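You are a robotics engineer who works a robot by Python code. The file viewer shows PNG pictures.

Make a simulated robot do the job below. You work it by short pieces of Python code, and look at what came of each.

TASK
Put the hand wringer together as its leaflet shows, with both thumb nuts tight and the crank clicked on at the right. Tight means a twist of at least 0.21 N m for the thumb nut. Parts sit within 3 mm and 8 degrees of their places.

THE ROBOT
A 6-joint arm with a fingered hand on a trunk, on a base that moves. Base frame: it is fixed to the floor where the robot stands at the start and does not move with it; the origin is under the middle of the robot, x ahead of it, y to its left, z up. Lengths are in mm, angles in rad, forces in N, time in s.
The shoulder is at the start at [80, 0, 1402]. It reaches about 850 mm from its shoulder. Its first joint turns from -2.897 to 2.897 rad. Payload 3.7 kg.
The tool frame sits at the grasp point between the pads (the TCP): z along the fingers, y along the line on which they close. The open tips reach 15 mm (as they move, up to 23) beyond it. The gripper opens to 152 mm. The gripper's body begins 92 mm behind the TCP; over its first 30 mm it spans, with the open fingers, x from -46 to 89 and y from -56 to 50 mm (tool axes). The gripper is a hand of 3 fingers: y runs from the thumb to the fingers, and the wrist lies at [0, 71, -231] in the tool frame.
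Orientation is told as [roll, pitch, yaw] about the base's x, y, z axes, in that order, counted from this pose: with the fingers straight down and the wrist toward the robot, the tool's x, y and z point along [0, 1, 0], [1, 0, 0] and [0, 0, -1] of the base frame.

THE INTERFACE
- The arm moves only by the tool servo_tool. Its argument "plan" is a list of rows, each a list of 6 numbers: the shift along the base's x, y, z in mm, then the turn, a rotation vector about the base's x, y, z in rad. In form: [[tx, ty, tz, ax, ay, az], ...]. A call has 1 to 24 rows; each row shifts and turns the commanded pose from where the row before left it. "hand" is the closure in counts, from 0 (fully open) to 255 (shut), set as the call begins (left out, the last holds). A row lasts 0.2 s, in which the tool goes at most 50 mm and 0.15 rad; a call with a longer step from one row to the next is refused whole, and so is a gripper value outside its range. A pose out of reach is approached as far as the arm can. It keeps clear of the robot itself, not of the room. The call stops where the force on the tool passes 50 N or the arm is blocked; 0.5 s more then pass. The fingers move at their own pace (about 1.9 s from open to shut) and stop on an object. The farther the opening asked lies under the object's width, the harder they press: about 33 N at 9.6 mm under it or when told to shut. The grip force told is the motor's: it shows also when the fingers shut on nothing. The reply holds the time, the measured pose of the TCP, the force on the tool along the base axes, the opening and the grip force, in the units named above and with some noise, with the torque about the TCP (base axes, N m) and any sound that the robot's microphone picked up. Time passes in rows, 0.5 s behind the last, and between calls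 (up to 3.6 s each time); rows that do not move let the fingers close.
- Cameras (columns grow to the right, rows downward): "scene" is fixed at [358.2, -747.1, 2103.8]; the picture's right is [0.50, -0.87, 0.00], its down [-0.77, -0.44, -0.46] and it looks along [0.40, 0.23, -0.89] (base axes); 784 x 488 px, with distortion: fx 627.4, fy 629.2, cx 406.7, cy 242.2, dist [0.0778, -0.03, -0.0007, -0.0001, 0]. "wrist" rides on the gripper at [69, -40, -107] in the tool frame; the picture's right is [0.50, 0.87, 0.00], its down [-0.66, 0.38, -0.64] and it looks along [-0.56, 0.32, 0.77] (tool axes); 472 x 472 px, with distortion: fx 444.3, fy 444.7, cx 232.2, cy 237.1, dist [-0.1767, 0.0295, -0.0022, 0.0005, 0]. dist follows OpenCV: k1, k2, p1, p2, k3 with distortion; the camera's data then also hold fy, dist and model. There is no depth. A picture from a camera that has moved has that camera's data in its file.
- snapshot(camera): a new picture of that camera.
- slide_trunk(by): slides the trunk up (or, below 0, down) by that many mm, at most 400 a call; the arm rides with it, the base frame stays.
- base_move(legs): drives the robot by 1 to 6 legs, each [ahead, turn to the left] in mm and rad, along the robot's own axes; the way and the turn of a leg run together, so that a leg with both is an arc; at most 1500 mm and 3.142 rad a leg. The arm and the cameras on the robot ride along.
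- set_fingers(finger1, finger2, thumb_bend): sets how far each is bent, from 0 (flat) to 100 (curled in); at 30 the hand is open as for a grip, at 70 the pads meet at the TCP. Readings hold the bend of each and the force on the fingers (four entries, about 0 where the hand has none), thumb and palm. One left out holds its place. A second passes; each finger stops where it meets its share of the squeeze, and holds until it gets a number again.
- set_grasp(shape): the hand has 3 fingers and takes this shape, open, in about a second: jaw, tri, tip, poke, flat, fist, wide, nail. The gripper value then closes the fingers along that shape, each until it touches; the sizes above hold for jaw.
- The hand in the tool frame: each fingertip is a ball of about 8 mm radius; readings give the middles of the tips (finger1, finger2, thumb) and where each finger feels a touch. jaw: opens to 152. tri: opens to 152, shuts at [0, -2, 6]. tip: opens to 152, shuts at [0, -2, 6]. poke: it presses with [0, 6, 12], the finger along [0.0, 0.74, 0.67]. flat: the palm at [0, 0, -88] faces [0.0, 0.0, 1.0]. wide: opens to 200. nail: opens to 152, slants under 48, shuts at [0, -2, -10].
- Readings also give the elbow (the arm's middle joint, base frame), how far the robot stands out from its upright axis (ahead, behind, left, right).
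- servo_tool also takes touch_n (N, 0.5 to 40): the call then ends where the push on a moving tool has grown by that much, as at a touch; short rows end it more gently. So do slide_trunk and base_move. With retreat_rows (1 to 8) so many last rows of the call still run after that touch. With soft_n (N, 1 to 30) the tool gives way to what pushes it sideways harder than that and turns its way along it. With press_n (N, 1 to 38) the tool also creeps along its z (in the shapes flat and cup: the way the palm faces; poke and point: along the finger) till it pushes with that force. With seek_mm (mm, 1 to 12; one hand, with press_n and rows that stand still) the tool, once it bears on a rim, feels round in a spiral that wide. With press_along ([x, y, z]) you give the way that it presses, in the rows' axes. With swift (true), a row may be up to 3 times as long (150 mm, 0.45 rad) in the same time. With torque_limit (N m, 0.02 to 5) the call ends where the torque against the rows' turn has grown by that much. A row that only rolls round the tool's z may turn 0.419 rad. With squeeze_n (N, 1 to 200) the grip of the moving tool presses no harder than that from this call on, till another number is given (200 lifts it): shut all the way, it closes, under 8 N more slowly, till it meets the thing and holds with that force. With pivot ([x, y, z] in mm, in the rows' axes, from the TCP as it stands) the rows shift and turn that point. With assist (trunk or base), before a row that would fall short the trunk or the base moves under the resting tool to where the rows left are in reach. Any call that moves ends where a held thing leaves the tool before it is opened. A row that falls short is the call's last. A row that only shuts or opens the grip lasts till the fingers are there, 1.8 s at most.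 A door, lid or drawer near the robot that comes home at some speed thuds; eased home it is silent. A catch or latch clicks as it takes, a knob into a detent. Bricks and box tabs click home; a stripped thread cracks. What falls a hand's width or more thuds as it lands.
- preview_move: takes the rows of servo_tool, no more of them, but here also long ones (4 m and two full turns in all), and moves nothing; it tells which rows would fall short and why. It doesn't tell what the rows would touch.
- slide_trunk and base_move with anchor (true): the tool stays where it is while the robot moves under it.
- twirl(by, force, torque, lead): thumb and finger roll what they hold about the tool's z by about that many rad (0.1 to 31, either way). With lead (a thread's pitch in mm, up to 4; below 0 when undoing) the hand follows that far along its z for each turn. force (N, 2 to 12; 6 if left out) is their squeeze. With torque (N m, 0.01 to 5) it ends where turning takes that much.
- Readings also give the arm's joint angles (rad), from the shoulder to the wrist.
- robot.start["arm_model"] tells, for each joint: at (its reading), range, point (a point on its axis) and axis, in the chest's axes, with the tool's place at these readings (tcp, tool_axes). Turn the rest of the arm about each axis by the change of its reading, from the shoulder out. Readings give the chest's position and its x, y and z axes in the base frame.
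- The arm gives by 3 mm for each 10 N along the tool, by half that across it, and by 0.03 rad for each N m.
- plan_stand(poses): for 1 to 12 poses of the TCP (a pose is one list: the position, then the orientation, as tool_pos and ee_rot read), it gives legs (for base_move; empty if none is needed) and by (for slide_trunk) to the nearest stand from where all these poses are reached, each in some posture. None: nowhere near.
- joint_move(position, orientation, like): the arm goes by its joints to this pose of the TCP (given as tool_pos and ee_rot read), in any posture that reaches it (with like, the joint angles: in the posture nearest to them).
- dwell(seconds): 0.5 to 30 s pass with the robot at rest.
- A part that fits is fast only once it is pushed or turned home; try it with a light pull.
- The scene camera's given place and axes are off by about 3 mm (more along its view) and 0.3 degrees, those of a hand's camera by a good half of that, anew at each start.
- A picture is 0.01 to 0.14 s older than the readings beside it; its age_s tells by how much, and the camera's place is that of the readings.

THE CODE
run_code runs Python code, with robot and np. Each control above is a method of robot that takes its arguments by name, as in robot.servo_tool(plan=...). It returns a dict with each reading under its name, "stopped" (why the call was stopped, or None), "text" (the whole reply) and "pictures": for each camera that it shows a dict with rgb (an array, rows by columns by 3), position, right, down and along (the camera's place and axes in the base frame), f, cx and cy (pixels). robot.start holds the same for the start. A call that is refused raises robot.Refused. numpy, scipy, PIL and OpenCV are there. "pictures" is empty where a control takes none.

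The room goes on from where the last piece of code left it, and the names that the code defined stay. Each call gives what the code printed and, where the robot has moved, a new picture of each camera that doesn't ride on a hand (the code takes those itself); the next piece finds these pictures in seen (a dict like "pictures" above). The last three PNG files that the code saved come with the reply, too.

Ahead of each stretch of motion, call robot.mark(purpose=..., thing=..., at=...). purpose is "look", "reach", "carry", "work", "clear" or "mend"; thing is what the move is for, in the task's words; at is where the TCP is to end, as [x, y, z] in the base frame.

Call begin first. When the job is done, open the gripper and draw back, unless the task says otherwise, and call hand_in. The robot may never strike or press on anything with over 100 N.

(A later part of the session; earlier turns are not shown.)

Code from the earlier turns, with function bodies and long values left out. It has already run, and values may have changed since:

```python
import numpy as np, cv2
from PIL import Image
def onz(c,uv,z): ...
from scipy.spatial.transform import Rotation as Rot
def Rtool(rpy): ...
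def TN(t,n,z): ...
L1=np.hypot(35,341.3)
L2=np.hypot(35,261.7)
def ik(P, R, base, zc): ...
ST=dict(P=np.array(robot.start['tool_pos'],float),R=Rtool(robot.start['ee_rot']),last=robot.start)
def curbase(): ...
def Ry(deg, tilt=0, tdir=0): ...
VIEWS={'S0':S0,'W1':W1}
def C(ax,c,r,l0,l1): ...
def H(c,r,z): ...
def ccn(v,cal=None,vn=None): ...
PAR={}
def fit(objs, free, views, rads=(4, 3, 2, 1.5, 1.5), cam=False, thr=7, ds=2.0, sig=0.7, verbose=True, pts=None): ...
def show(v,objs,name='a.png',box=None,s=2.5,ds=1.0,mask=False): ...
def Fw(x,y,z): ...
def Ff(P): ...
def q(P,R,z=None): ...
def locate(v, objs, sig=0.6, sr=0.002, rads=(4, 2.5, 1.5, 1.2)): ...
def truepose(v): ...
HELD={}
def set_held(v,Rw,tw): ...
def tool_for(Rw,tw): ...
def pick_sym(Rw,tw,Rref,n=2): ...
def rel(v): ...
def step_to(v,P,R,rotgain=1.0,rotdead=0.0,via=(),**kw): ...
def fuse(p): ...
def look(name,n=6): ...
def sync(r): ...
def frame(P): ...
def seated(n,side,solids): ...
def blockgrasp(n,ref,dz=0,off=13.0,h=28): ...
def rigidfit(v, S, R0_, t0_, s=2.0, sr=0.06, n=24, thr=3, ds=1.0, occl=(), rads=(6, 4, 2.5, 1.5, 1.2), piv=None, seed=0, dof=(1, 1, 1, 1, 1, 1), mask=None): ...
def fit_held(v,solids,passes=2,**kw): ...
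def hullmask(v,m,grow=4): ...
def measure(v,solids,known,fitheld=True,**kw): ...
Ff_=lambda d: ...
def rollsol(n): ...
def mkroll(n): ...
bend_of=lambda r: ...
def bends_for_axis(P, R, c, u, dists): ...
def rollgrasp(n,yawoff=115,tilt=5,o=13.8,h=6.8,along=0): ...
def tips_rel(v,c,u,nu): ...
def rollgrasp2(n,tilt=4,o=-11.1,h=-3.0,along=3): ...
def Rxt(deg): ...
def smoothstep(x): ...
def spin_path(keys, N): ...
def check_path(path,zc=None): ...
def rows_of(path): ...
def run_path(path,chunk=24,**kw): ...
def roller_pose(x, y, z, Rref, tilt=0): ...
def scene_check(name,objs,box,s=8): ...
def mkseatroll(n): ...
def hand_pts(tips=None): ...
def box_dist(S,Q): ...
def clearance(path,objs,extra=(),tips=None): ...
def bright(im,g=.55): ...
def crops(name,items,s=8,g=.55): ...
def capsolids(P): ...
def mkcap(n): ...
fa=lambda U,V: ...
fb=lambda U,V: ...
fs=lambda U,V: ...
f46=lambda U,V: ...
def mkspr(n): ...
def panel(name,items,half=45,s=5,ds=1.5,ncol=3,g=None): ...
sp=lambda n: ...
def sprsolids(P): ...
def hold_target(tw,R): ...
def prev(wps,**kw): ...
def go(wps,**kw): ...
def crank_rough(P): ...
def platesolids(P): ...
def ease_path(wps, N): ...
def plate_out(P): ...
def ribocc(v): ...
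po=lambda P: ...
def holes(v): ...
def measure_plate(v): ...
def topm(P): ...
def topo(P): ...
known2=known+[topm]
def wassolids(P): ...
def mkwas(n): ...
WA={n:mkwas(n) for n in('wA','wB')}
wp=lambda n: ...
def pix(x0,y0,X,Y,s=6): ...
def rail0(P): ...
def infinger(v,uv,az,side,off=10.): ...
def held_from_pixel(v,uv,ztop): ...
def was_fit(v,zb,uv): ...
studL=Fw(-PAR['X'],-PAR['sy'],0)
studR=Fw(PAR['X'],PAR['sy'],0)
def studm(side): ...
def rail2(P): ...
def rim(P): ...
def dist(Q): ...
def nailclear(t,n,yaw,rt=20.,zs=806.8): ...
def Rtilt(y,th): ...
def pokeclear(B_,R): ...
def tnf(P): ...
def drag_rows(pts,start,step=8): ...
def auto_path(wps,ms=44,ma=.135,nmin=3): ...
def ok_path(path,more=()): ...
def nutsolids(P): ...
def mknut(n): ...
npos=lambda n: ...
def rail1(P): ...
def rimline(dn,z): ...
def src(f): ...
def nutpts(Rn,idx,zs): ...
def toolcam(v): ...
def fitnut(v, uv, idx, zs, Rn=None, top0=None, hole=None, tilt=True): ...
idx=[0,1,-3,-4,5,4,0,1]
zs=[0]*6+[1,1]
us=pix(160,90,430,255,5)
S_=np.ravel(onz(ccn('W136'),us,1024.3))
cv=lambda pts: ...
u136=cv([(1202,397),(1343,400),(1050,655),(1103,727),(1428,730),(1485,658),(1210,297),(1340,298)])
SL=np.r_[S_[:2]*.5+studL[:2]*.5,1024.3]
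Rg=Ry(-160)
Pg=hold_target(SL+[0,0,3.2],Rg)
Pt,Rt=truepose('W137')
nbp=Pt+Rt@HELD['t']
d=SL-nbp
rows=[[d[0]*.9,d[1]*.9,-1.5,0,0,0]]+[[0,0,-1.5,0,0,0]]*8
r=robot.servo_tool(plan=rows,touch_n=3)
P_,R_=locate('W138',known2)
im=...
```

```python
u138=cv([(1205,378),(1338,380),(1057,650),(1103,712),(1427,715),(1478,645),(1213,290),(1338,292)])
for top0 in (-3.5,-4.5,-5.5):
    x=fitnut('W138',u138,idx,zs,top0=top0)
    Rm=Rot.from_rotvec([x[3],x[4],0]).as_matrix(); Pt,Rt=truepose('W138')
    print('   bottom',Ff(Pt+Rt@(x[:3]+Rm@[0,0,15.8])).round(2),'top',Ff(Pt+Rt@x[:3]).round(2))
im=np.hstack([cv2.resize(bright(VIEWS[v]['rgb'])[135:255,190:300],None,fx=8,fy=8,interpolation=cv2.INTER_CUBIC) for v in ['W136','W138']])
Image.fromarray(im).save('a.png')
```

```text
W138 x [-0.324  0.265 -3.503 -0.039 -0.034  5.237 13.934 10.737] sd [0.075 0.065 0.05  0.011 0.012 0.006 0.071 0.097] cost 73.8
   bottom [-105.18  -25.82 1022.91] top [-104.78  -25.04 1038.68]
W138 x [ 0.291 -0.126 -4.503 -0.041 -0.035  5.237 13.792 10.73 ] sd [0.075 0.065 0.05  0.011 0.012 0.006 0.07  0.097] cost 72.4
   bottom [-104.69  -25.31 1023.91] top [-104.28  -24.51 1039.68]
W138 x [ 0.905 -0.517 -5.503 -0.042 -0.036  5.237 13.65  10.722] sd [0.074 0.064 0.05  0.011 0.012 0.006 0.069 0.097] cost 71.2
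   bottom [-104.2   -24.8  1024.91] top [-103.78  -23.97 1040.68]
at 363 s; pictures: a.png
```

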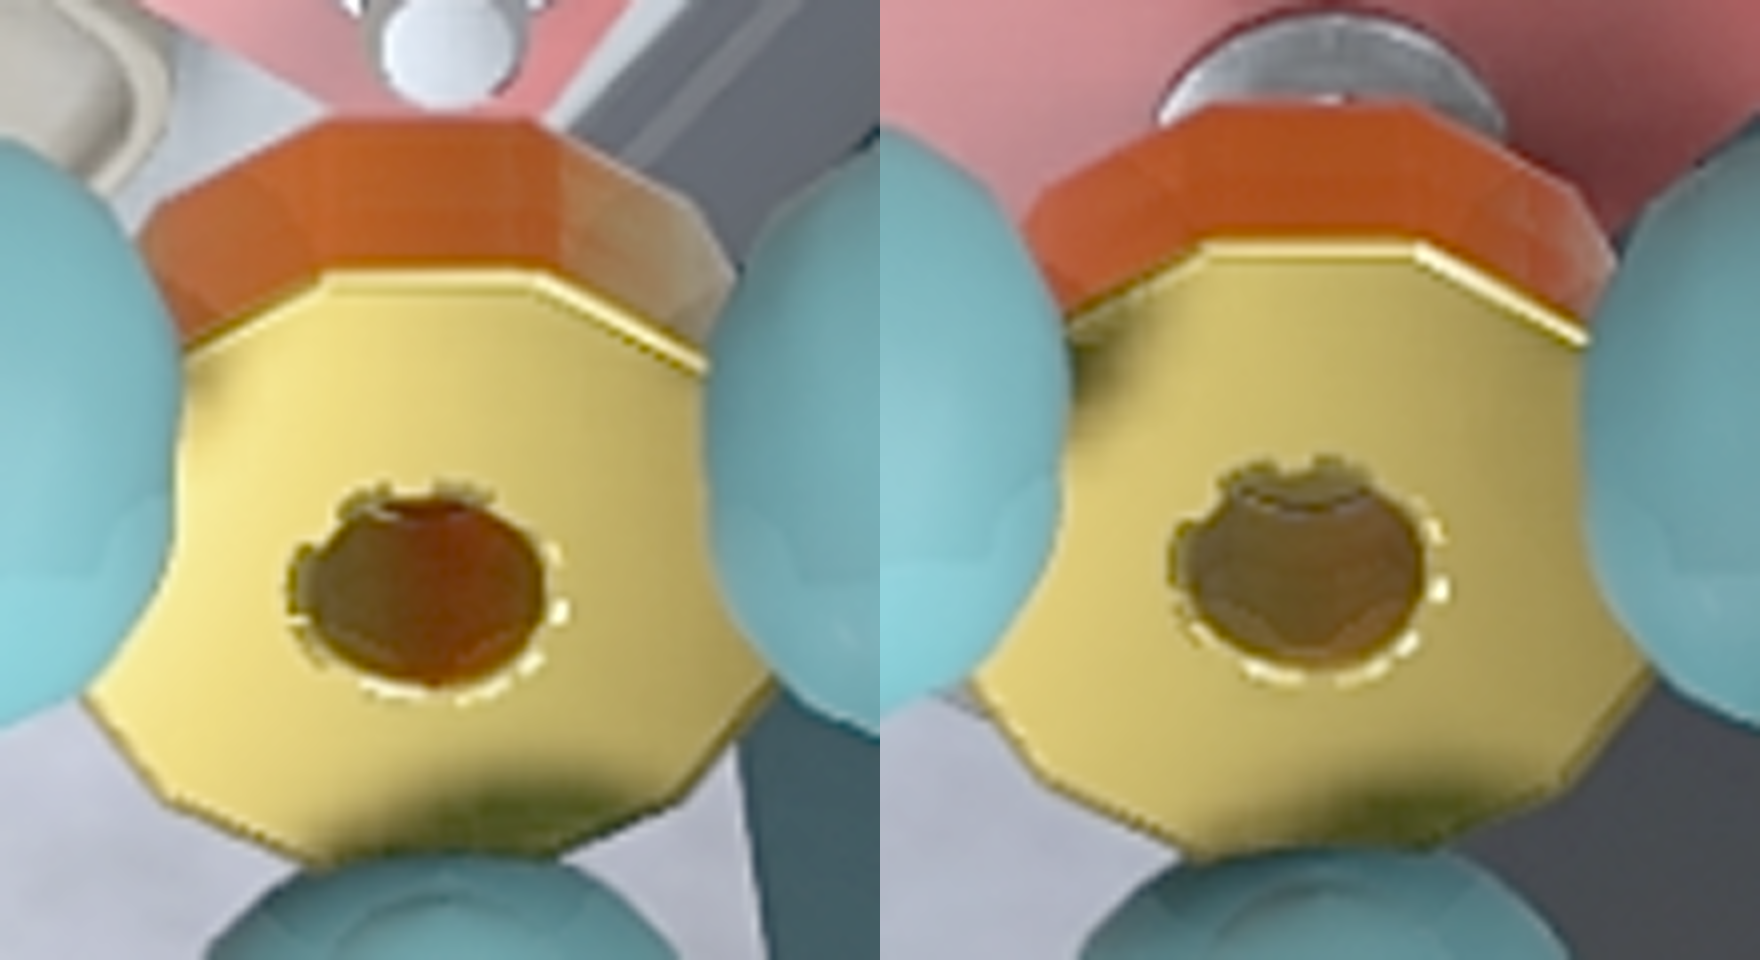

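```python
robot.mark(purpose='work',thing='thumb nut',at=(studL+[0,0,1030]).tolist())
d=Fw(-0.4,-1.2,0)-Fw(0,0,0)
rows=[[d[0]/2,d[1]/2,0,0,0,0]]*2+[[0]*6]*4
r=robot.servo_tool(plan=rows,press_n=4); sync(r); print(r['text'])
look('W139')
P_,R_=locate('W139',known2); print(Ff(P_),Ff(SL))
im=np.hstack([cv2.resize(bright(VIEWS[v]['rgb'])[135:255,190:300],None,fx=8,fy=8,interpolation=cv2.INTER_CUBIC) for v in ['W138','W139']])
Image.fromarray(im).save('a.png')
```

```text
clock: 364.5
tool_pos: [757.8, -364.8, 1028.7]
ee_rot: [-0.001, -0.004, -2.49]
ft_force: [0.4, -0.3, -0.6]
mean force: [0.12, 0.05, -0.56]
ft_torque: [0.03, 0.05, 0.01]
finger_gap: 21.7
gripper_force: 4.3
shape: nail
bend: [70.0, 71.0, 56.0]
finger forces: [3.0, 2.7, 0.1, 0.0, 3.8, 0.0]
fingertips: [[17.8, 10.2, -9.8], [-14.8, 9.3, -11.0], [0.1, -19.4, -9.5]]
touch: [[12.5, 5.7, -1.8], [-10.9, 4.8, -2.9], [1.6, -14.7, -2.6]]
joint angles: [0.937, 0.134, 0.0, 2.04, 0.695, -1.861, 2.176]
elbow: [511.9, -270.3, 1141.8]
joints allow a turn about the tool's z of: [0.873, -0.175]
trunk travel left (down, up): [-834.0, 6.0]
robot x, y, heading: [368.6, -244.6, 0.305]
stands out: [420.0, 268.0, 304.0, 312.0]
chest position: [370.1, -246.2, 1473.9]
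chest axes: [[0.953, 0.3029, 0.0], [-0.3029, 0.953, 0.0001], [0.0001, -0.0001, 1.0]]
locate W139 108 0.1 [ 0.3977  0.8523 -0.0086  0.001  -0.0009 -0.0009]
[-104.78937929  -26.32750719 1028.82355258] [-105.04693849  -26.23212329 1024.3       ]
at 365 s; pictures: scene, a.png
```

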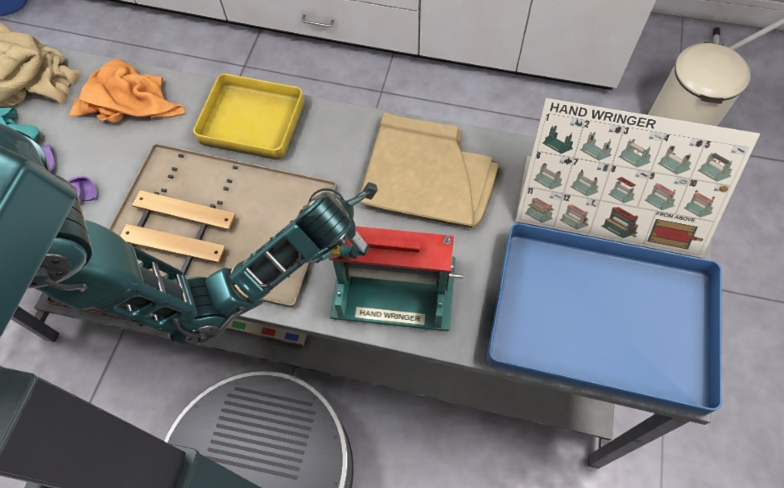

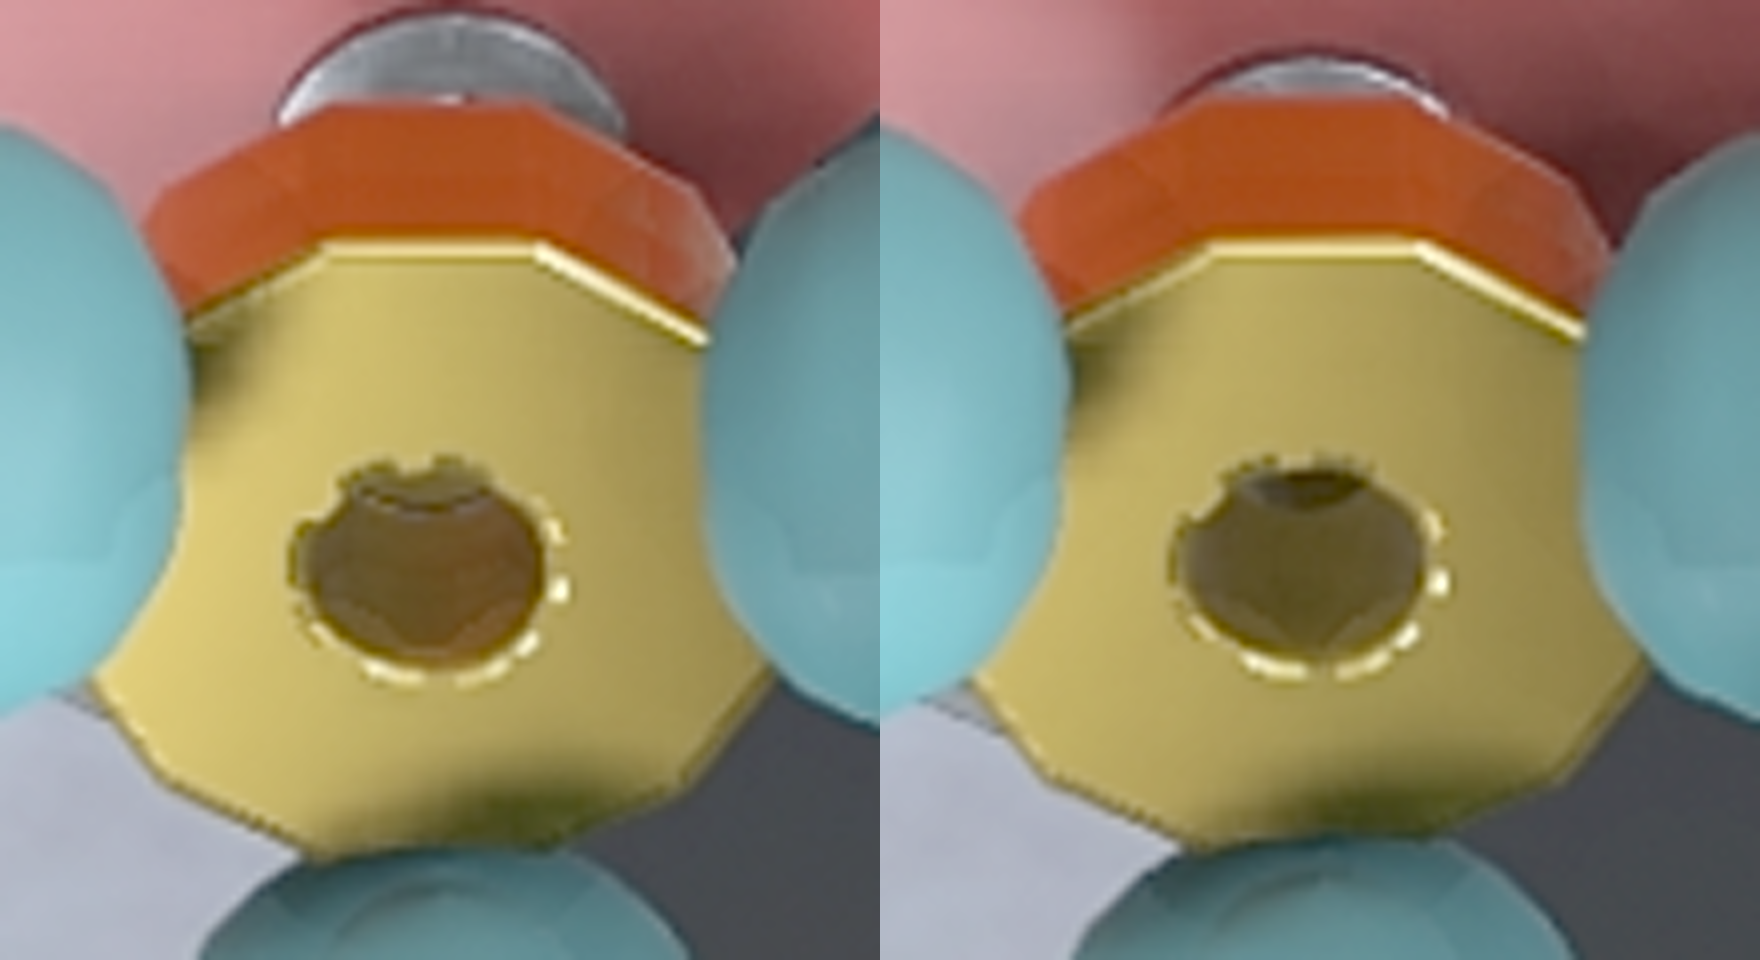

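```python
r=robot.servo_tool(plan=[[0]*6]*7,press_n=4); sync(r); print(r['text'])
look('W140')
P_,R_=locate('W140',known2); print(Ff(P_),Ff(SL))
im=np.hstack([cv2.resize(bright(VIEWS[v]['rgb'])[135:255,190:300],None,fx=8,fy=8,interpolation=cv2.INTER_CUBIC) for v in ['W139','W140']])
Image.fromarray(im).save('a.png')
```

```text
clock: 366.4
tool_pos: [755.7, -364.6, 1026.4]
ee_rot: [0.003, 0.0, -2.489]
ft_force: [-0.3, 0.2, 4.0]
mean force: [-0.57, 0.18, 2.35]
ft_torque: [0.01, -0.05, -0.05]
finger_gap: 22.6
gripper_force: 5.5
shape: nail
bend: [71.0, 71.0, 56.0]
finger forces: [4.4, 5.3, 0.1, 0.0, 5.8, 0.0]
fingertips: [[15.6, 8.7, -10.5], [-15.8, 9.5, -10.0], [0.0, -20.2, -11.3]]
touch: [[13.2, 5.9, -2.9], [-10.3, 5.9, -2.6], [2.5, -15.4, -3.4]]
joint angles: [0.937, 0.127, 0.0, 2.033, 0.695, -1.848, 2.164]
elbow: [508.2, -266.9, 1141.1]
joints allow a turn about the tool's z of: [0.873, -0.175]
trunk travel left (down, up): [-834.0, 6.0]
robot x, y, heading: [368.6, -244.6, 0.305]
stands out: [419.0, 268.0, 304.0, 311.0]
chest position: [368.4, -246.4, 1473.0]
chest axes: [[0.953, 0.3029, 0.0004], [-0.3029, 0.953, -0.0003], [-0.0005, 0.0002, 1.0]]
locate W140 50 0.1 [-0.7474 -0.1749 -0.3703 -0.001   0.0009 -0.0001]
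[-104.91973599  -28.71943591 1025.91595373] [-105.04693849  -26.23212329 1024.3       ]
at 366 s; pictures: scene, a.png
```

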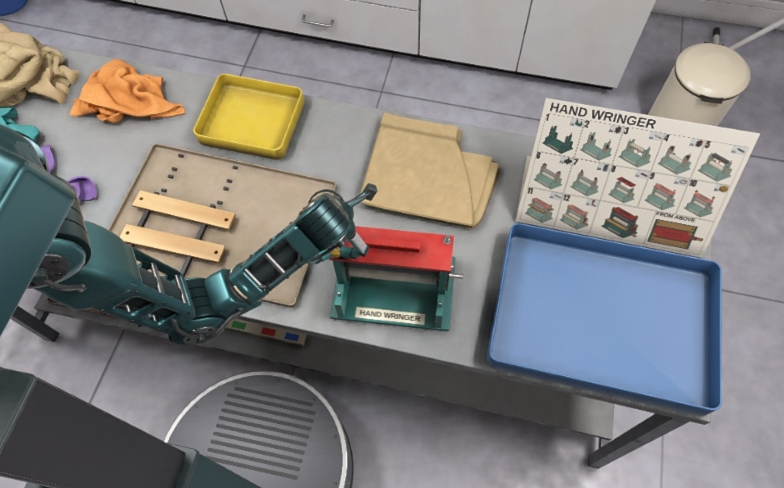

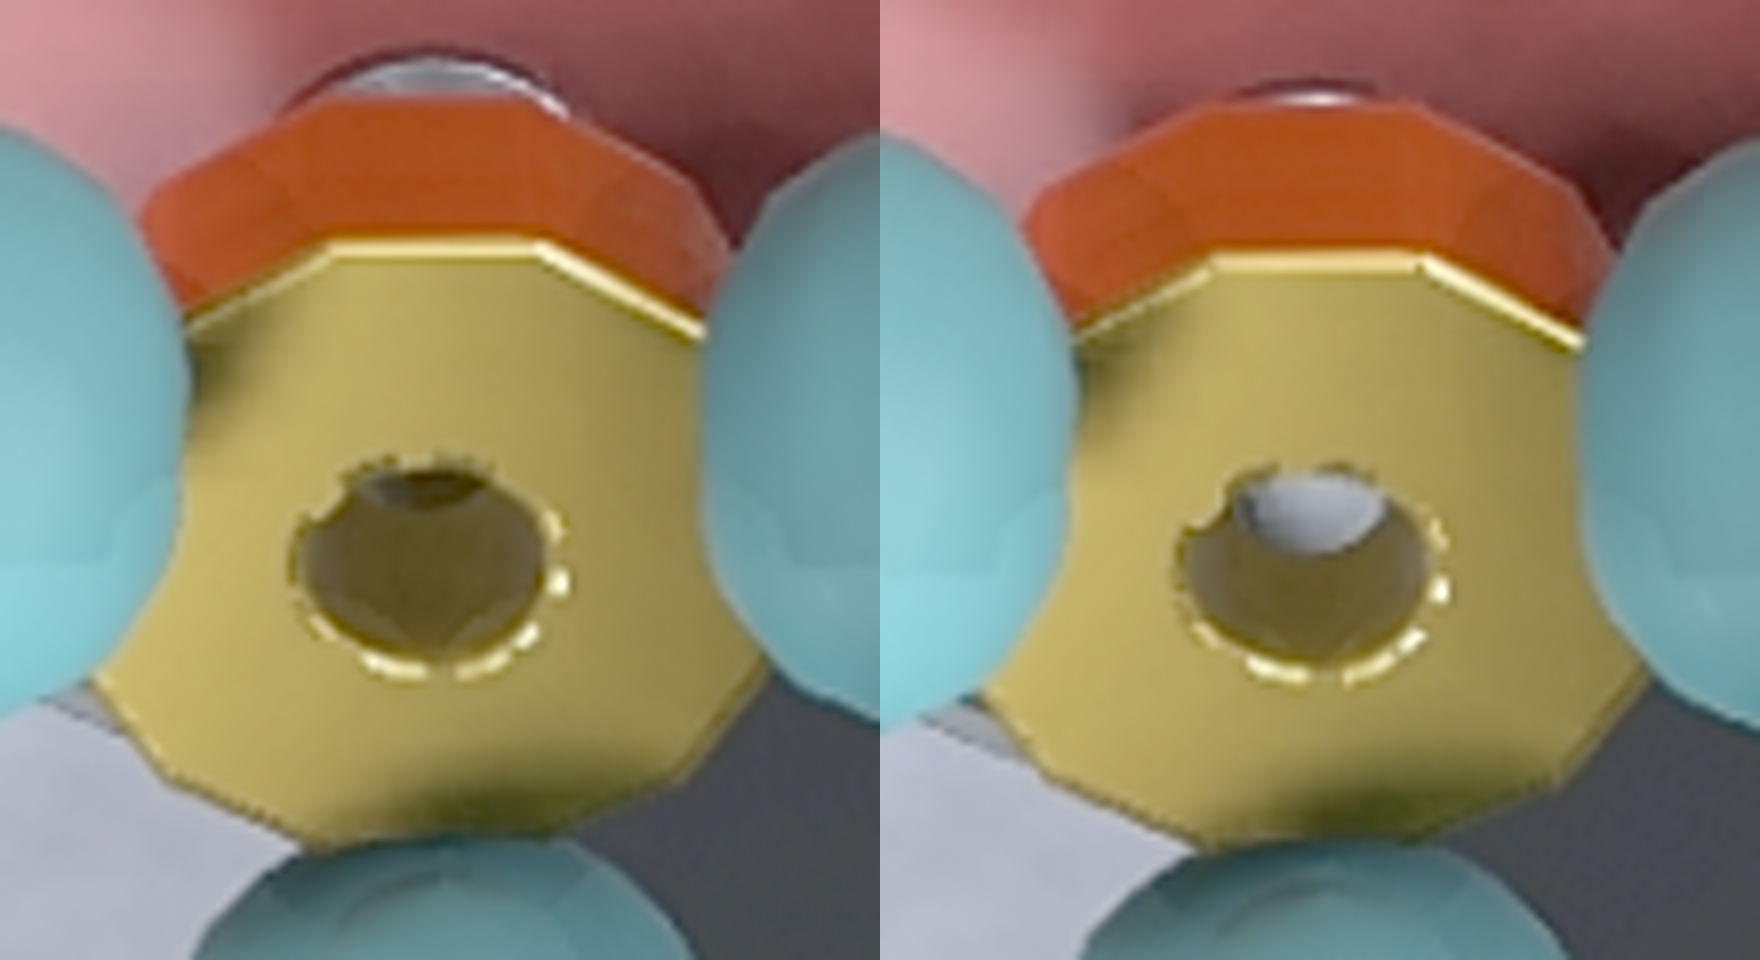

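```python
r=robot.servo_tool(plan=[[0,0,0.5,0,0,0],[0]*6,[0,0,-3,0,0,0],[0,0,-4,0,0,0],[0,0,-2.5,0,0,0]],hand=199); sync(r); print(r['text'])
look('W141')
P_,R_=locate('W141',known2); print(Ff(P_),Ff(SL))
show('W141',[topm,studm(-1)],'a.png',s=2)
im=np.hstack([cv2.resize(bright(VIEWS[v]['rgb'])[135:275,180:310],None,fx=6,fy=6,interpolation=cv2.INTER_CUBIC) for v in ['W140','W141']])
Image.fromarray(im).save('b.png')
```

```text
clock: 368.6
tool_pos: [757.0, -364.6, 1013.8]
ee_rot: [-0.001, -0.003, -2.492]
ft_force: [-0.5, -1.1, 0.4]
ft_torque: [-0.02, 0.0, 0.0]
finger_gap: 32.2
gripper_force: 0.1
shape: nail
bend: [67.0, 67.0, 53.0]
finger forces: [0.0, 0.1, 0.0, 0.1, 0.0, 0.0]
fingertips: [[21.8, 12.0, -9.8], [-21.0, 12.2, -10.3], [0.5, -25.4, -10.4]]
joint angles: [0.935, 0.112, 0.0, 2.007, 0.686, -1.817, 2.14]
elbow: [505.3, -262.9, 1139.0]
joints allow a turn about the tool's z of: [0.873, -0.349]
trunk travel left (down, up): [-834.0, 6.0]
robot x, y, heading: [368.6, -244.6, 0.305]
stands out: [419.0, 268.0, 304.0, 311.0]
chest position: [369.8, -245.3, 1473.6]
chest axes: [[0.953, 0.3029, 0.0], [-0.3029, 0.953, 0.0001], [0.0, -0.0001, 1.0]]
locate W141 88 0.13 [ 0.2169  0.6081 -0.0695  0.0015 -0.0002  0.0004]
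[-105.78942039  -26.69810004 1014.08945664] [-105.04693849  -26.23212329 1024.3       ]
at 369 s; pictures: scene, a.png, b.png
```

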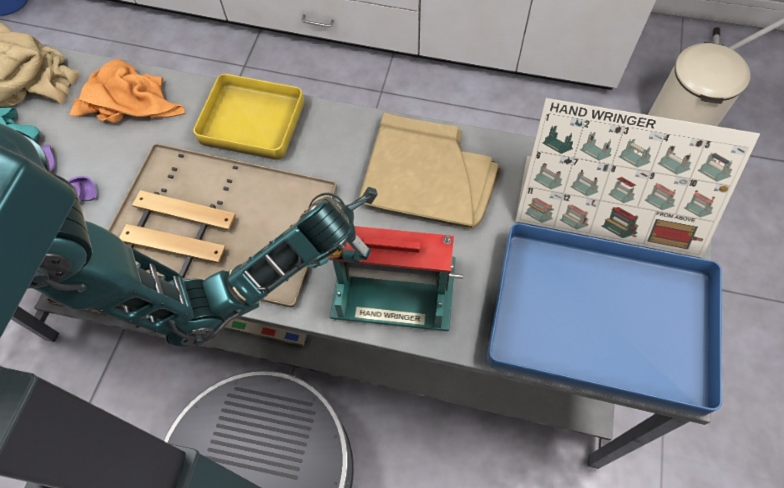

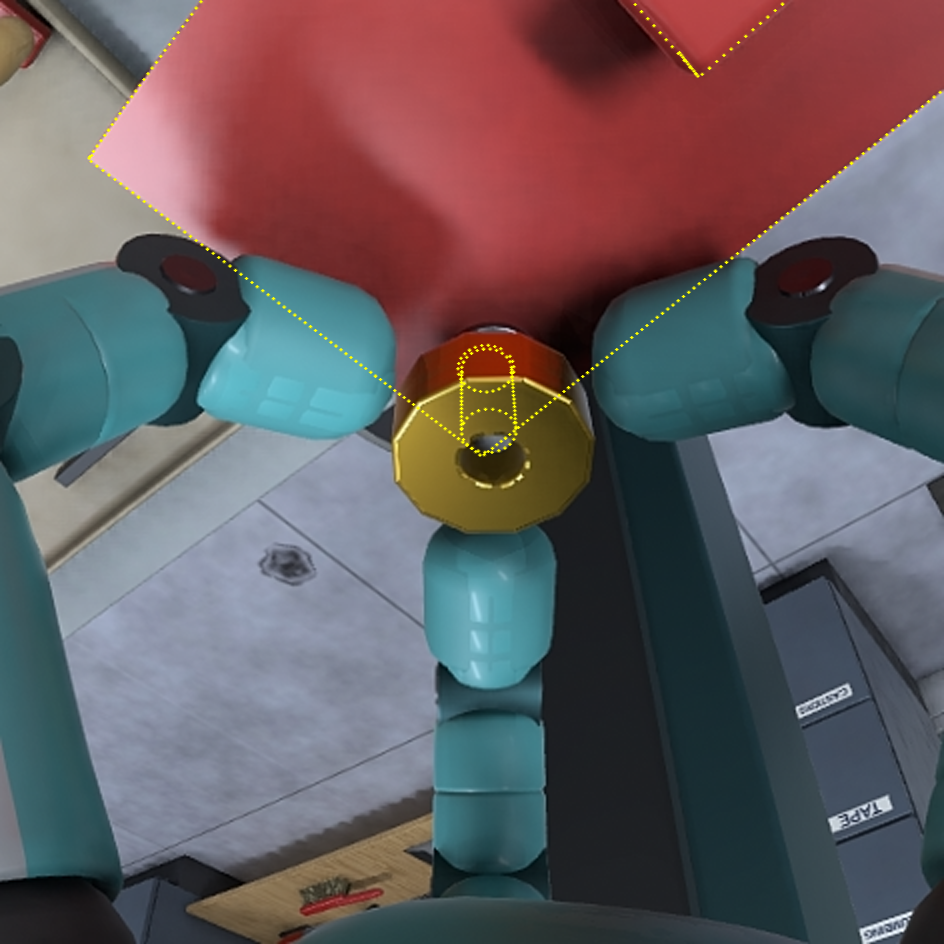

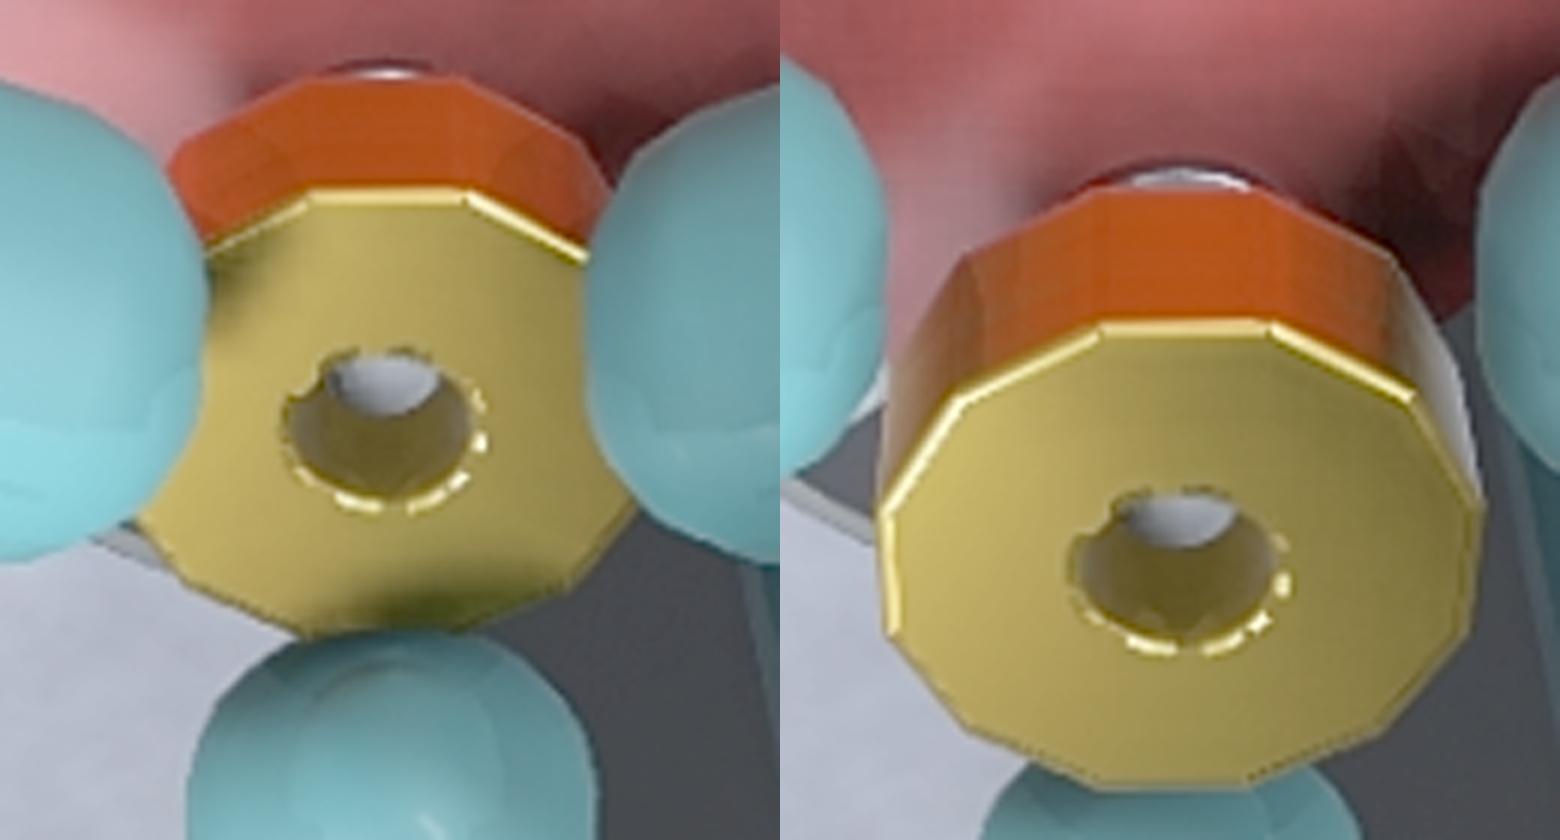

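```python
def nut_h(v,side=-1,z0=1029):
    # fit the nut's height and place on a stud from this view
    PAR.update(qz=z0-15.8,qx=0.,qy=0.)
    def m(P): return [C(2,(0,0),13.55,5.0,15.8),H((0,0),4.4,15.8)],np.eye(3),Fw(side*P['X']+P['qx'],side*P['sy']+P['qy'],P['qz'])
    fit([(m,None)],dict(qz=3,qx=.3,qy=.3),[v],rads=(5,3,2,1.5),ds=1.0); return m
m=nut_h('W141'); print(PAR['qz'])
robot.mark(purpose='work',thing='thumb nut',at=(studL+[0,0,1010]).tolist())
r=robot.twirl(by=6.28,lead=1.25,torque=0.25,force=6); sync(r); print(r['text'])
look('W142')
P_,R_=locate('W142',known2); print(Ff(P_),Ff(SL))
m=nut_h('W142',z0=1028); show('W142',[topm,m],'a.png',s=2)
im=np.hstack([cv2.resize(bright(VIEWS[v]['rgb'])[135:275,180:310],None,fx=6,fy=6,interpolation=cv2.INTER_CUBIC) for v in ['W141','W142']])
Image.fromarray(im).save('b.png')
```

```text
n 99 median|r| 0.43 qz=1014.9(0.2) qx=0.6851(0.1174) qy=0.0538(0.1300)
1014.9143448389765
clock: 429.1
tool_pos: [756.5, -363.7, 1009.8]
ee_rot: [-0.01, 0.002, -3.029]
ft_force: [-0.7, 0.3, -0.3]
mean force: [0.47, 0.57, -0.29]
ft_torque: [-0.02, 0.01, 0.04]
finger_gap: 33.1
gripper_force: 0.0
shape: nail
bend: [66.0, 67.0, 52.0]
finger forces: [0.0, 0.0, 0.1, 0.0, 0.0, 0.0]
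fingertips: [[21.4, 13.0, -9.9], [-21.0, 12.2, -10.3], [-0.4, -26.4, -9.3]]
joint angles: [0.873, 0.024, 0.0, 2.101, 0.421, -1.55, 2.587]
elbow: [485.6, -246.6, 1131.4]
trunk travel left (down, up): [-834.0, 6.0]
robot x, y, heading: [368.6, -244.6, 0.305]
stands out: [412.0, 268.0, 304.0, 334.0]
chest position: [369.8, -245.3, 1473.6]
chest axes: [[0.953, 0.3029, 0.0], [-0.3029, 0.953, 0.0001], [0.0, -0.0001, 1.0]]
fingers rolled: 4.712
strokes: 9
locate W142 176 0.17 [ 0.3961 -0.2652  0.3199  0.0007  0.0011 -0.001 ]
[-105.21825154  -26.66341062 1010.43948689] [-105.04693849  -26.23212329 1024.3       ]
n 119 median|r| 0.47 qz=1013.1(0.2) qx=0.2486(0.1444) qy=-0.4449(0.0527)
at 429 s; pictures: scene, a.png, b.png
```

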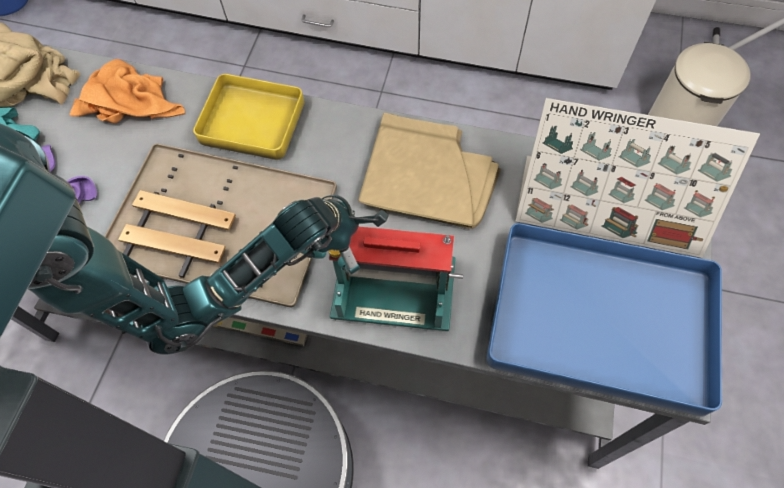

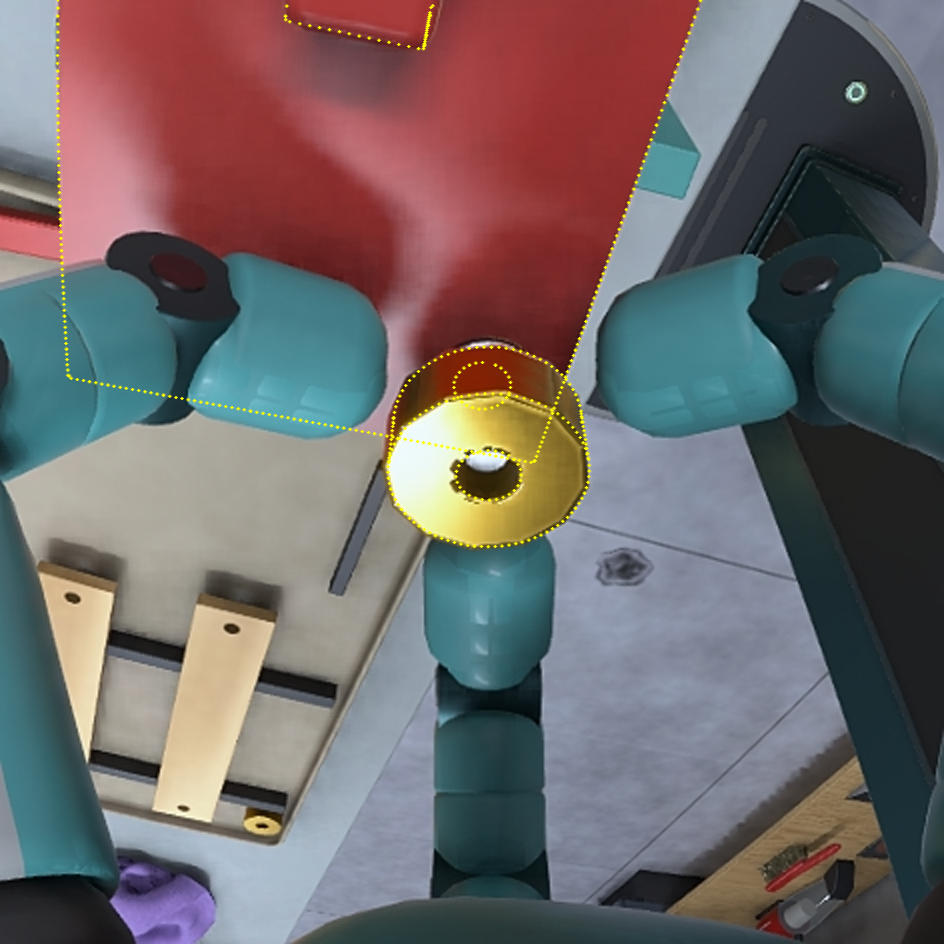

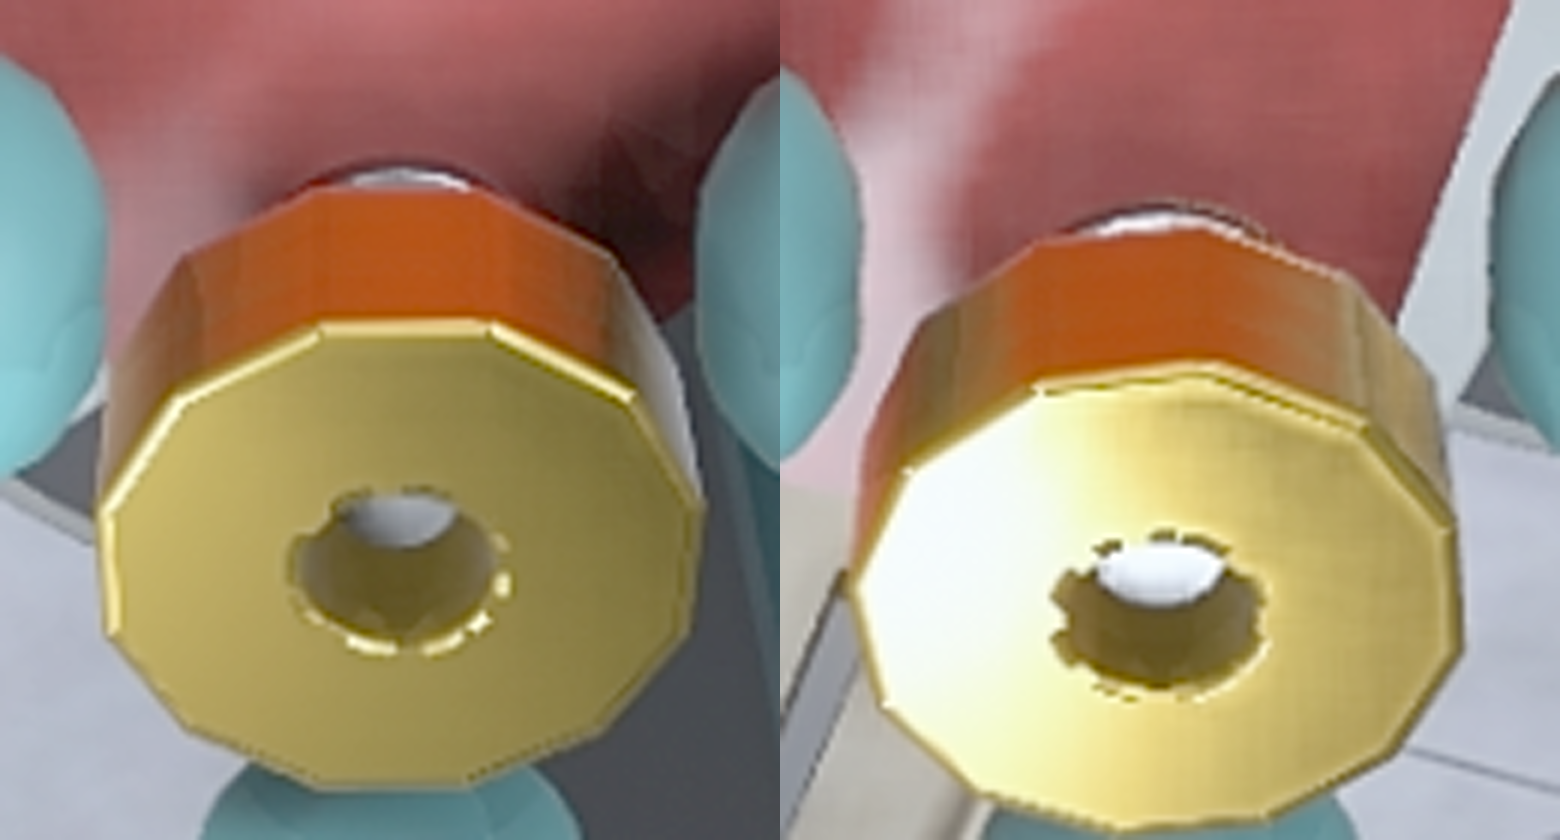

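```python
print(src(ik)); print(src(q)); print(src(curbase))
b,zc=curbase(); print(b,zc)
```

```text
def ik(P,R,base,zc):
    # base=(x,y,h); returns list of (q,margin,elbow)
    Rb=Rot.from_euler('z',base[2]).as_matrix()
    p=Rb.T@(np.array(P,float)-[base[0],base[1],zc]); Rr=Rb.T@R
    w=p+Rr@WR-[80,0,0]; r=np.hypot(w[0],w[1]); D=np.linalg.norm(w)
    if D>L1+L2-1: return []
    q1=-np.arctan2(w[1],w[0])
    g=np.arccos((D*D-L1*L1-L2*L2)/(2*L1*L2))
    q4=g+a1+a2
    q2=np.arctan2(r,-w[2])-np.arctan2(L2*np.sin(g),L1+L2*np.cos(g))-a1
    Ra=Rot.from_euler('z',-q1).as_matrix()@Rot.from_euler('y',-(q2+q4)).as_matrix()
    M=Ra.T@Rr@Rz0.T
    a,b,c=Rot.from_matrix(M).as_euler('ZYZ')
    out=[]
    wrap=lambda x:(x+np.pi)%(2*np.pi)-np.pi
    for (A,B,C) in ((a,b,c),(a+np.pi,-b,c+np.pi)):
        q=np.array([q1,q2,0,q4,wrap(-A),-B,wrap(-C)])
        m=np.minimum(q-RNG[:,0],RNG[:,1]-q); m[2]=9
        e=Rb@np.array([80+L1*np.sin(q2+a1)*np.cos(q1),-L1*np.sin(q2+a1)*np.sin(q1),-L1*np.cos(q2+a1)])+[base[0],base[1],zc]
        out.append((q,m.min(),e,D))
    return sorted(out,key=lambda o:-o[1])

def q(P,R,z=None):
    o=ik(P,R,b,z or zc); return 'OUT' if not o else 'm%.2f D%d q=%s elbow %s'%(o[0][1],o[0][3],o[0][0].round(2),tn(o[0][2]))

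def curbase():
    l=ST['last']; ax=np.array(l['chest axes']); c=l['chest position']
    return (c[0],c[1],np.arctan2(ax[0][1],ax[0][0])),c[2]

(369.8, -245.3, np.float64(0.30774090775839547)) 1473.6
at 429 s; pictures: none, as the robot has not moved
```

```python
def yawrange(P,base,zc,mm=.05,Dmax=606):
    ys=np.arange(-230,135,5); ok=[];q7=[]
    for y in ys:
        o=ik(P,Ry(y),base,zc); o=[k for k in o if k[0][5]<0]
        ok.append(bool(o) and o[0][1]>mm and o[0][3]<Dmax and o[0][0][1]>-.33); q7.append(o[0][0][6] if o else 0)
    runs=[];s=None
    for i,y in enumerate(ys):
        if ok[i] and s is not None and abs(q7[i]-q7[i-1])>1: runs.append((s,ys[i-1])); s=y
        if ok[i] and s is None: s=y
        if not ok[i] and s is not None: runs.append((s,ys[i-1])); s=None
    if s is not None: runs.append((s,ys[-1]))
    return [(int(a),int(c)) for a,c in runs]
print(L1+L2)
for tt,nn in [(343,280),(343,230),(343,180),(343,130),(280,200),(230,250),(200,280),(400,250),(450,280),(450,200),(500,250),(550,280)]:
    B_=TN(tt,nn,0); base=(B_[0],B_[1],b[2])
    print((tt,nn),'L',yawrange(studL+[0,0,1010],base,zc),'R',yawrange(studR+[0,0,1010],base,zc))
```

```text
607.1200083101708
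(343, 280) L [(-210, -145), (60, 125)] R [(-220, -140), (30, 115)]
(343, 230) L [(-230, -230), (-205, -135), (60, 130)] R [(-220, -160), (60, 120)]
(343, 180) L [(-230, -225), (-200, -125), (60, 130)] R [(-215, -190), (95, 125)]
(343, 130) L [(-230, -220), (-200, -115), (55, 130)] R []
(280, 200) L [(-210, -130), (45, 125)] R []
(230, 250) L [(-220, -140), (35, 115)] R []
(200, 280) L [(-225, -140), (30, 110)] R []
(400, 250) L [(-230, -225), (-200, -135), (75, 130)] R [(-215, -110), (15, 120)]
(450, 280) L [(-230, -220), (-195, -135), (85, 130)] R [(-215, -130), (40, 120)]
(450, 200) L [(-230, -215), (-190, -125), (80, 130)] R [(-230, -230), (-205, -105), (25, 130)]
(500, 250) L [(-230, -205), (-185, -125), (95, 130)] R [(-230, -230), (-205, -125), (50, 130)]
(550, 280) L [(-230, -200), (-175, -120), (105, 130)] R [(-230, -230), (-200, -130), (60, 130)]
at 429 s; pictures: none, as the robot has not moved
```

```python
def yaw_now():
    R=Rtool(ST['last']['ee_rot']); y=tnf(R[:,1]+TN(0,0,0))-tnf(TN(0,0,0)); a=np.degrees(np.arctan2(-y[0],y[1])); return a
def prof(n):
    v=np.minimum(1,np.minimum(np.arange(n)+.75,n-np.arange(n)-.25)/1.3); return v/v.sum()
def short(r,tag):
    print(tag,'t%.0f'%r['clock'],'P',Ff(np.array(r['tool_pos'])).round(1),'yaw%.0f'%yaw_now(),'F',r['ft_force'],'T',r['ft_torque'],'gap',r['finger_gap'],'ff',[r['finger forces'][i] for i in(0,1,4)],r['stopped'] or '',r.get('sound') or r.get('sounds') or '')
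def wrapto(a,ref): return (a-ref+180)%360-180+ref
def back(y0,Pt,hand=193,first=1):
    y=wrapto(yaw_now(),y0-40); da=np.radians(y0-y); d=Pt-np.array(ST['last']['tool_pos']); n=max(2,int(np.ceil(abs(da)/.3))+0); w=prof(n)
    Rn=Rtool(ST['last']['ee_rot']); e=Rot.from_matrix(Ry(y)@Rn.T).as_rotvec()
    rows=[[0]*6]*first+[[*(d*k),0,0,da*k] for k in w]
    if np.abs(np.array(rows)[:,5]).max()>.41 or True:
        # keep shifts out of the fast roll rows
        rows=([[*(d*.8),e[0]*.7,e[1]*.7,0]] if first else [])+[[0,0,0,0,0,da*k] for k in w]
    r=robot.servo_tool(plan=rows,hand=hand); sync(r); short(r,'back'); return r
def turn(y1,sq=9,tl=.15,per=.25,wait=2):
    y=wrapto(yaw_now(),y1+40); da=np.radians(y1-y); n=max(2,int(np.ceil(abs(da)/per))); w=prof(n)
    r=robot.servo_tool(plan=[[0]*6]*wait+[[0,0,0,0,0,da*k] for k in w],hand=255,squeeze_n=sq,torque_limit=tl); sync(r); short(r,'turn'); return r
print(yaw_now(), np.array(ST['last']['tool_pos'])-P_)
off=np.array(ST['last']['tool_pos'])-P_
PL=np.r_[SL[:2],1012.3]+off*[1,1,0]
print(robot.preview_move(plan=[[0,0,2,0,0,np.radians(48)],[0,0,0,0,0,-np.radians(68)]])['text'])
r=back(-143,PL); r=turn(-211)
print(r['text'])
```

```text
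168.6900675259798 [-1.69203655  1.20773588 -0.63948689]
every row is in reach
fingertips at the last pose, as now bent (base frame): [[739.0, -383.0, 1022.0], [750.0, -342.0, 1023.0], [782.0, -371.0, 1023.0]]
back t430 P [-107.   -28.  1010.4] yaw-143 F [-0.3, -0.3, 0.0] T [0.0, 0.01, -0.02] gap 36.6 ff [0.1, 0.0, 0.1]  
turn t433 P [-107.   -27.8 1010.6] yaw151 F [-1.1, -0.4, -0.7] T [0.02, -0.02, 0.02] gap 23.1 ff [5.5, 4.9, 4.5]  
clock: 432.7
tool_pos: [756.4, -363.7, 1010.6]
ee_rot: [0.0, 0.001, 2.914]
ft_force: [-1.1, -0.4, -0.7]
ft_torque: [0.02, -0.02, 0.02]
finger_gap: 23.1
gripper_force: 6.2
shape: nail
bend: [70.0, 71.0, 55.0]
finger forces: [5.5, 4.9, 0.0, 0.0, 4.5, 0.0]
fingertips: [[16.8, 9.8, -9.7], [-16.3, 10.4, -10.2], [0.6, -20.7, -9.6]]
touch: [[11.8, 6.2, -9.6], [-10.4, 6.6, -9.7], [-1.4, -14.3, -10.8]]
joint angles: [0.789, -0.005, 0.0, 2.142, 0.162, -1.456, 2.925]
elbow: [476.4, -240.2, 1131.7]
joints allow a turn about the tool's z of: [0.0, -1.222]
trunk travel left (down, up): [-834.0, 6.0]
robot x, y, heading: [368.6, -244.6, 0.305]
stands out: [404.0, 268.0, 304.0, 340.0]
chest position: [369.8, -245.1, 1473.6]
chest axes: [[0.953, 0.303, -0.0001], [-0.303, 0.953, -0.0001], [0.0, 0.0001, 1.0]]
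at 433 s; pictures: scene
```

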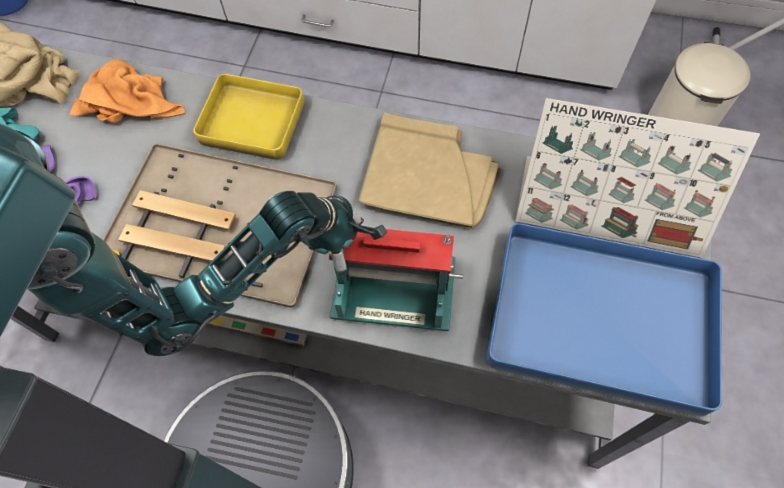

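```python
NS={'L':1,'R':0}
def strokes(side,Pt,y0,y1,n,**kw):
    for i in range(n):
        r=back(y0,Pt)
        if r['stopped']: return r
        r=turn(y1,**kw); NS[side]+=1
        if r['stopped']: print(r['text']); return r
    return r
PL=np.array([756.9,-363.7,1011.5])
r=strokes('L',PL,-143,-212,7)
look('W143')
P_,R_=locate('W143',known2); print(Ff(P_),Ff(SL))
m=nut_h('W143',z0=1027.5); show('W143',[topm,m],'a.png',s=2)
im=np.hstack([cv2.resize(bright(VIEWS[v]['rgb'])[150:290,180:310],None,fx=6,fy=6,interpolation=cv2.INTER_CUBIC) for v in ['W142','W143']])
Image.fromarray(im).save('b.png')
```

```text
back t434 P [-104.8  -27.8 1012.3] yaw-143 F [0.5, -0.2, 0.1] T [0.03, 0.0, 0.03] gap 35.9 ff [0.0, 0.0, 0.0]  
turn t437 P [-107.1  -28.7 1012.1] yaw143 F [1.0, 0.8, -0.7] T [-0.02, 0.0, 0.04] gap 23.8 ff [5.6, 6.5, 5.7]  
back t439 P [-105.2  -26.8 1013.7] yaw-139 F [0.4, -0.2, 0.7] T [0.0, -0.02, -0.04] gap 35.6 ff [0.0, 0.0, 0.0]  
turn t442 P [-106.1  -28.2 1012.2] yaw148 F [-1.0, 0.9, -0.5] T [-0.04, -0.04, 0.02] gap 24.4 ff [6.0, 6.7, 4.2]  
back t445 P [-106.5  -26.2 1012.1] yaw-143 F [0.3, -0.3, 0.0] T [-0.01, -0.01, -0.01] gap 35.0 ff [0.0, 0.0, 0.0]  
turn t447 P [-105.6  -26.6 1012. ] yaw148 F [-1.7, -0.3, 1.1] T [0.01, -0.03, 0.03] gap 24.1 ff [7.4, 6.8, 4.9]  
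back t449 P [-105.9  -26.6 1011.2] yaw-143 F [-0.6, -0.4, 0.2] T [0.0, 0.01, 0.03] gap 36.7 ff [0.1, 0.0, 0.0]  
turn t452 P [-105.7  -26.3 1011.3] yaw148 F [0.5, -0.7, 0.0] T [-0.01, -0.02, 0.05] gap 23.4 ff [6.5, 6.9, 5.8]  
back t453 P [-108.9  -27.5 1010.9] yaw-143 F [0.5, -0.4, -0.4] T [-0.03, 0.0, 0.0] gap 37.2 ff [0.0, 0.1, 0.1]  
turn t456 P [-107.9  -26.3 1010.8] yaw148 F [2.0, 0.4, -0.1] T [0.01, 0.01, 0.03] gap 24.0 ff [5.8, 5.8, 7.1]  
back t457 P [-105.8  -28.3 1013.4] yaw-143 F [-0.6, 0.0, 0.1] T [-0.04, -0.01, -0.03] gap 36.8 ff [0.0, 0.0, 0.1]  
turn t460 P [-105.8  -27.  1012. ] yaw148 F [1.2, 1.3, 0.9] T [-0.06, 0.05, 0.04] gap 24.5 ff [5.6, 4.3, 6.1]  
back t461 P [-107.1  -28.6 1011.7] yaw-143 F [0.5, -0.1, -0.1] T [0.05, -0.01, -0.01] gap 36.3 ff [0.1, 0.0, 0.0]  
turn t463 P [-108.   -26.9 1011.2] yaw148 F [2.5, 1.4, 0.1] T [-0.03, 0.01, 0.0] gap 24.1 ff [5.9, 5.4, 7.6]  
locate W143 233 0.31 [ 1.0359 -0.1664  0.4029 -0.0001  0.0037  0.0009]
[-106.63892717  -25.55920069 1011.63417067] [-105.04693849  -26.23212329 1024.3       ]
n 46 median|r| 0.51 qz=1011.7(0.4) qx=0.0840(0.2407) qy=0.1584(0.0931)
at 463 s; pictures: scene, a.png, b.png
```

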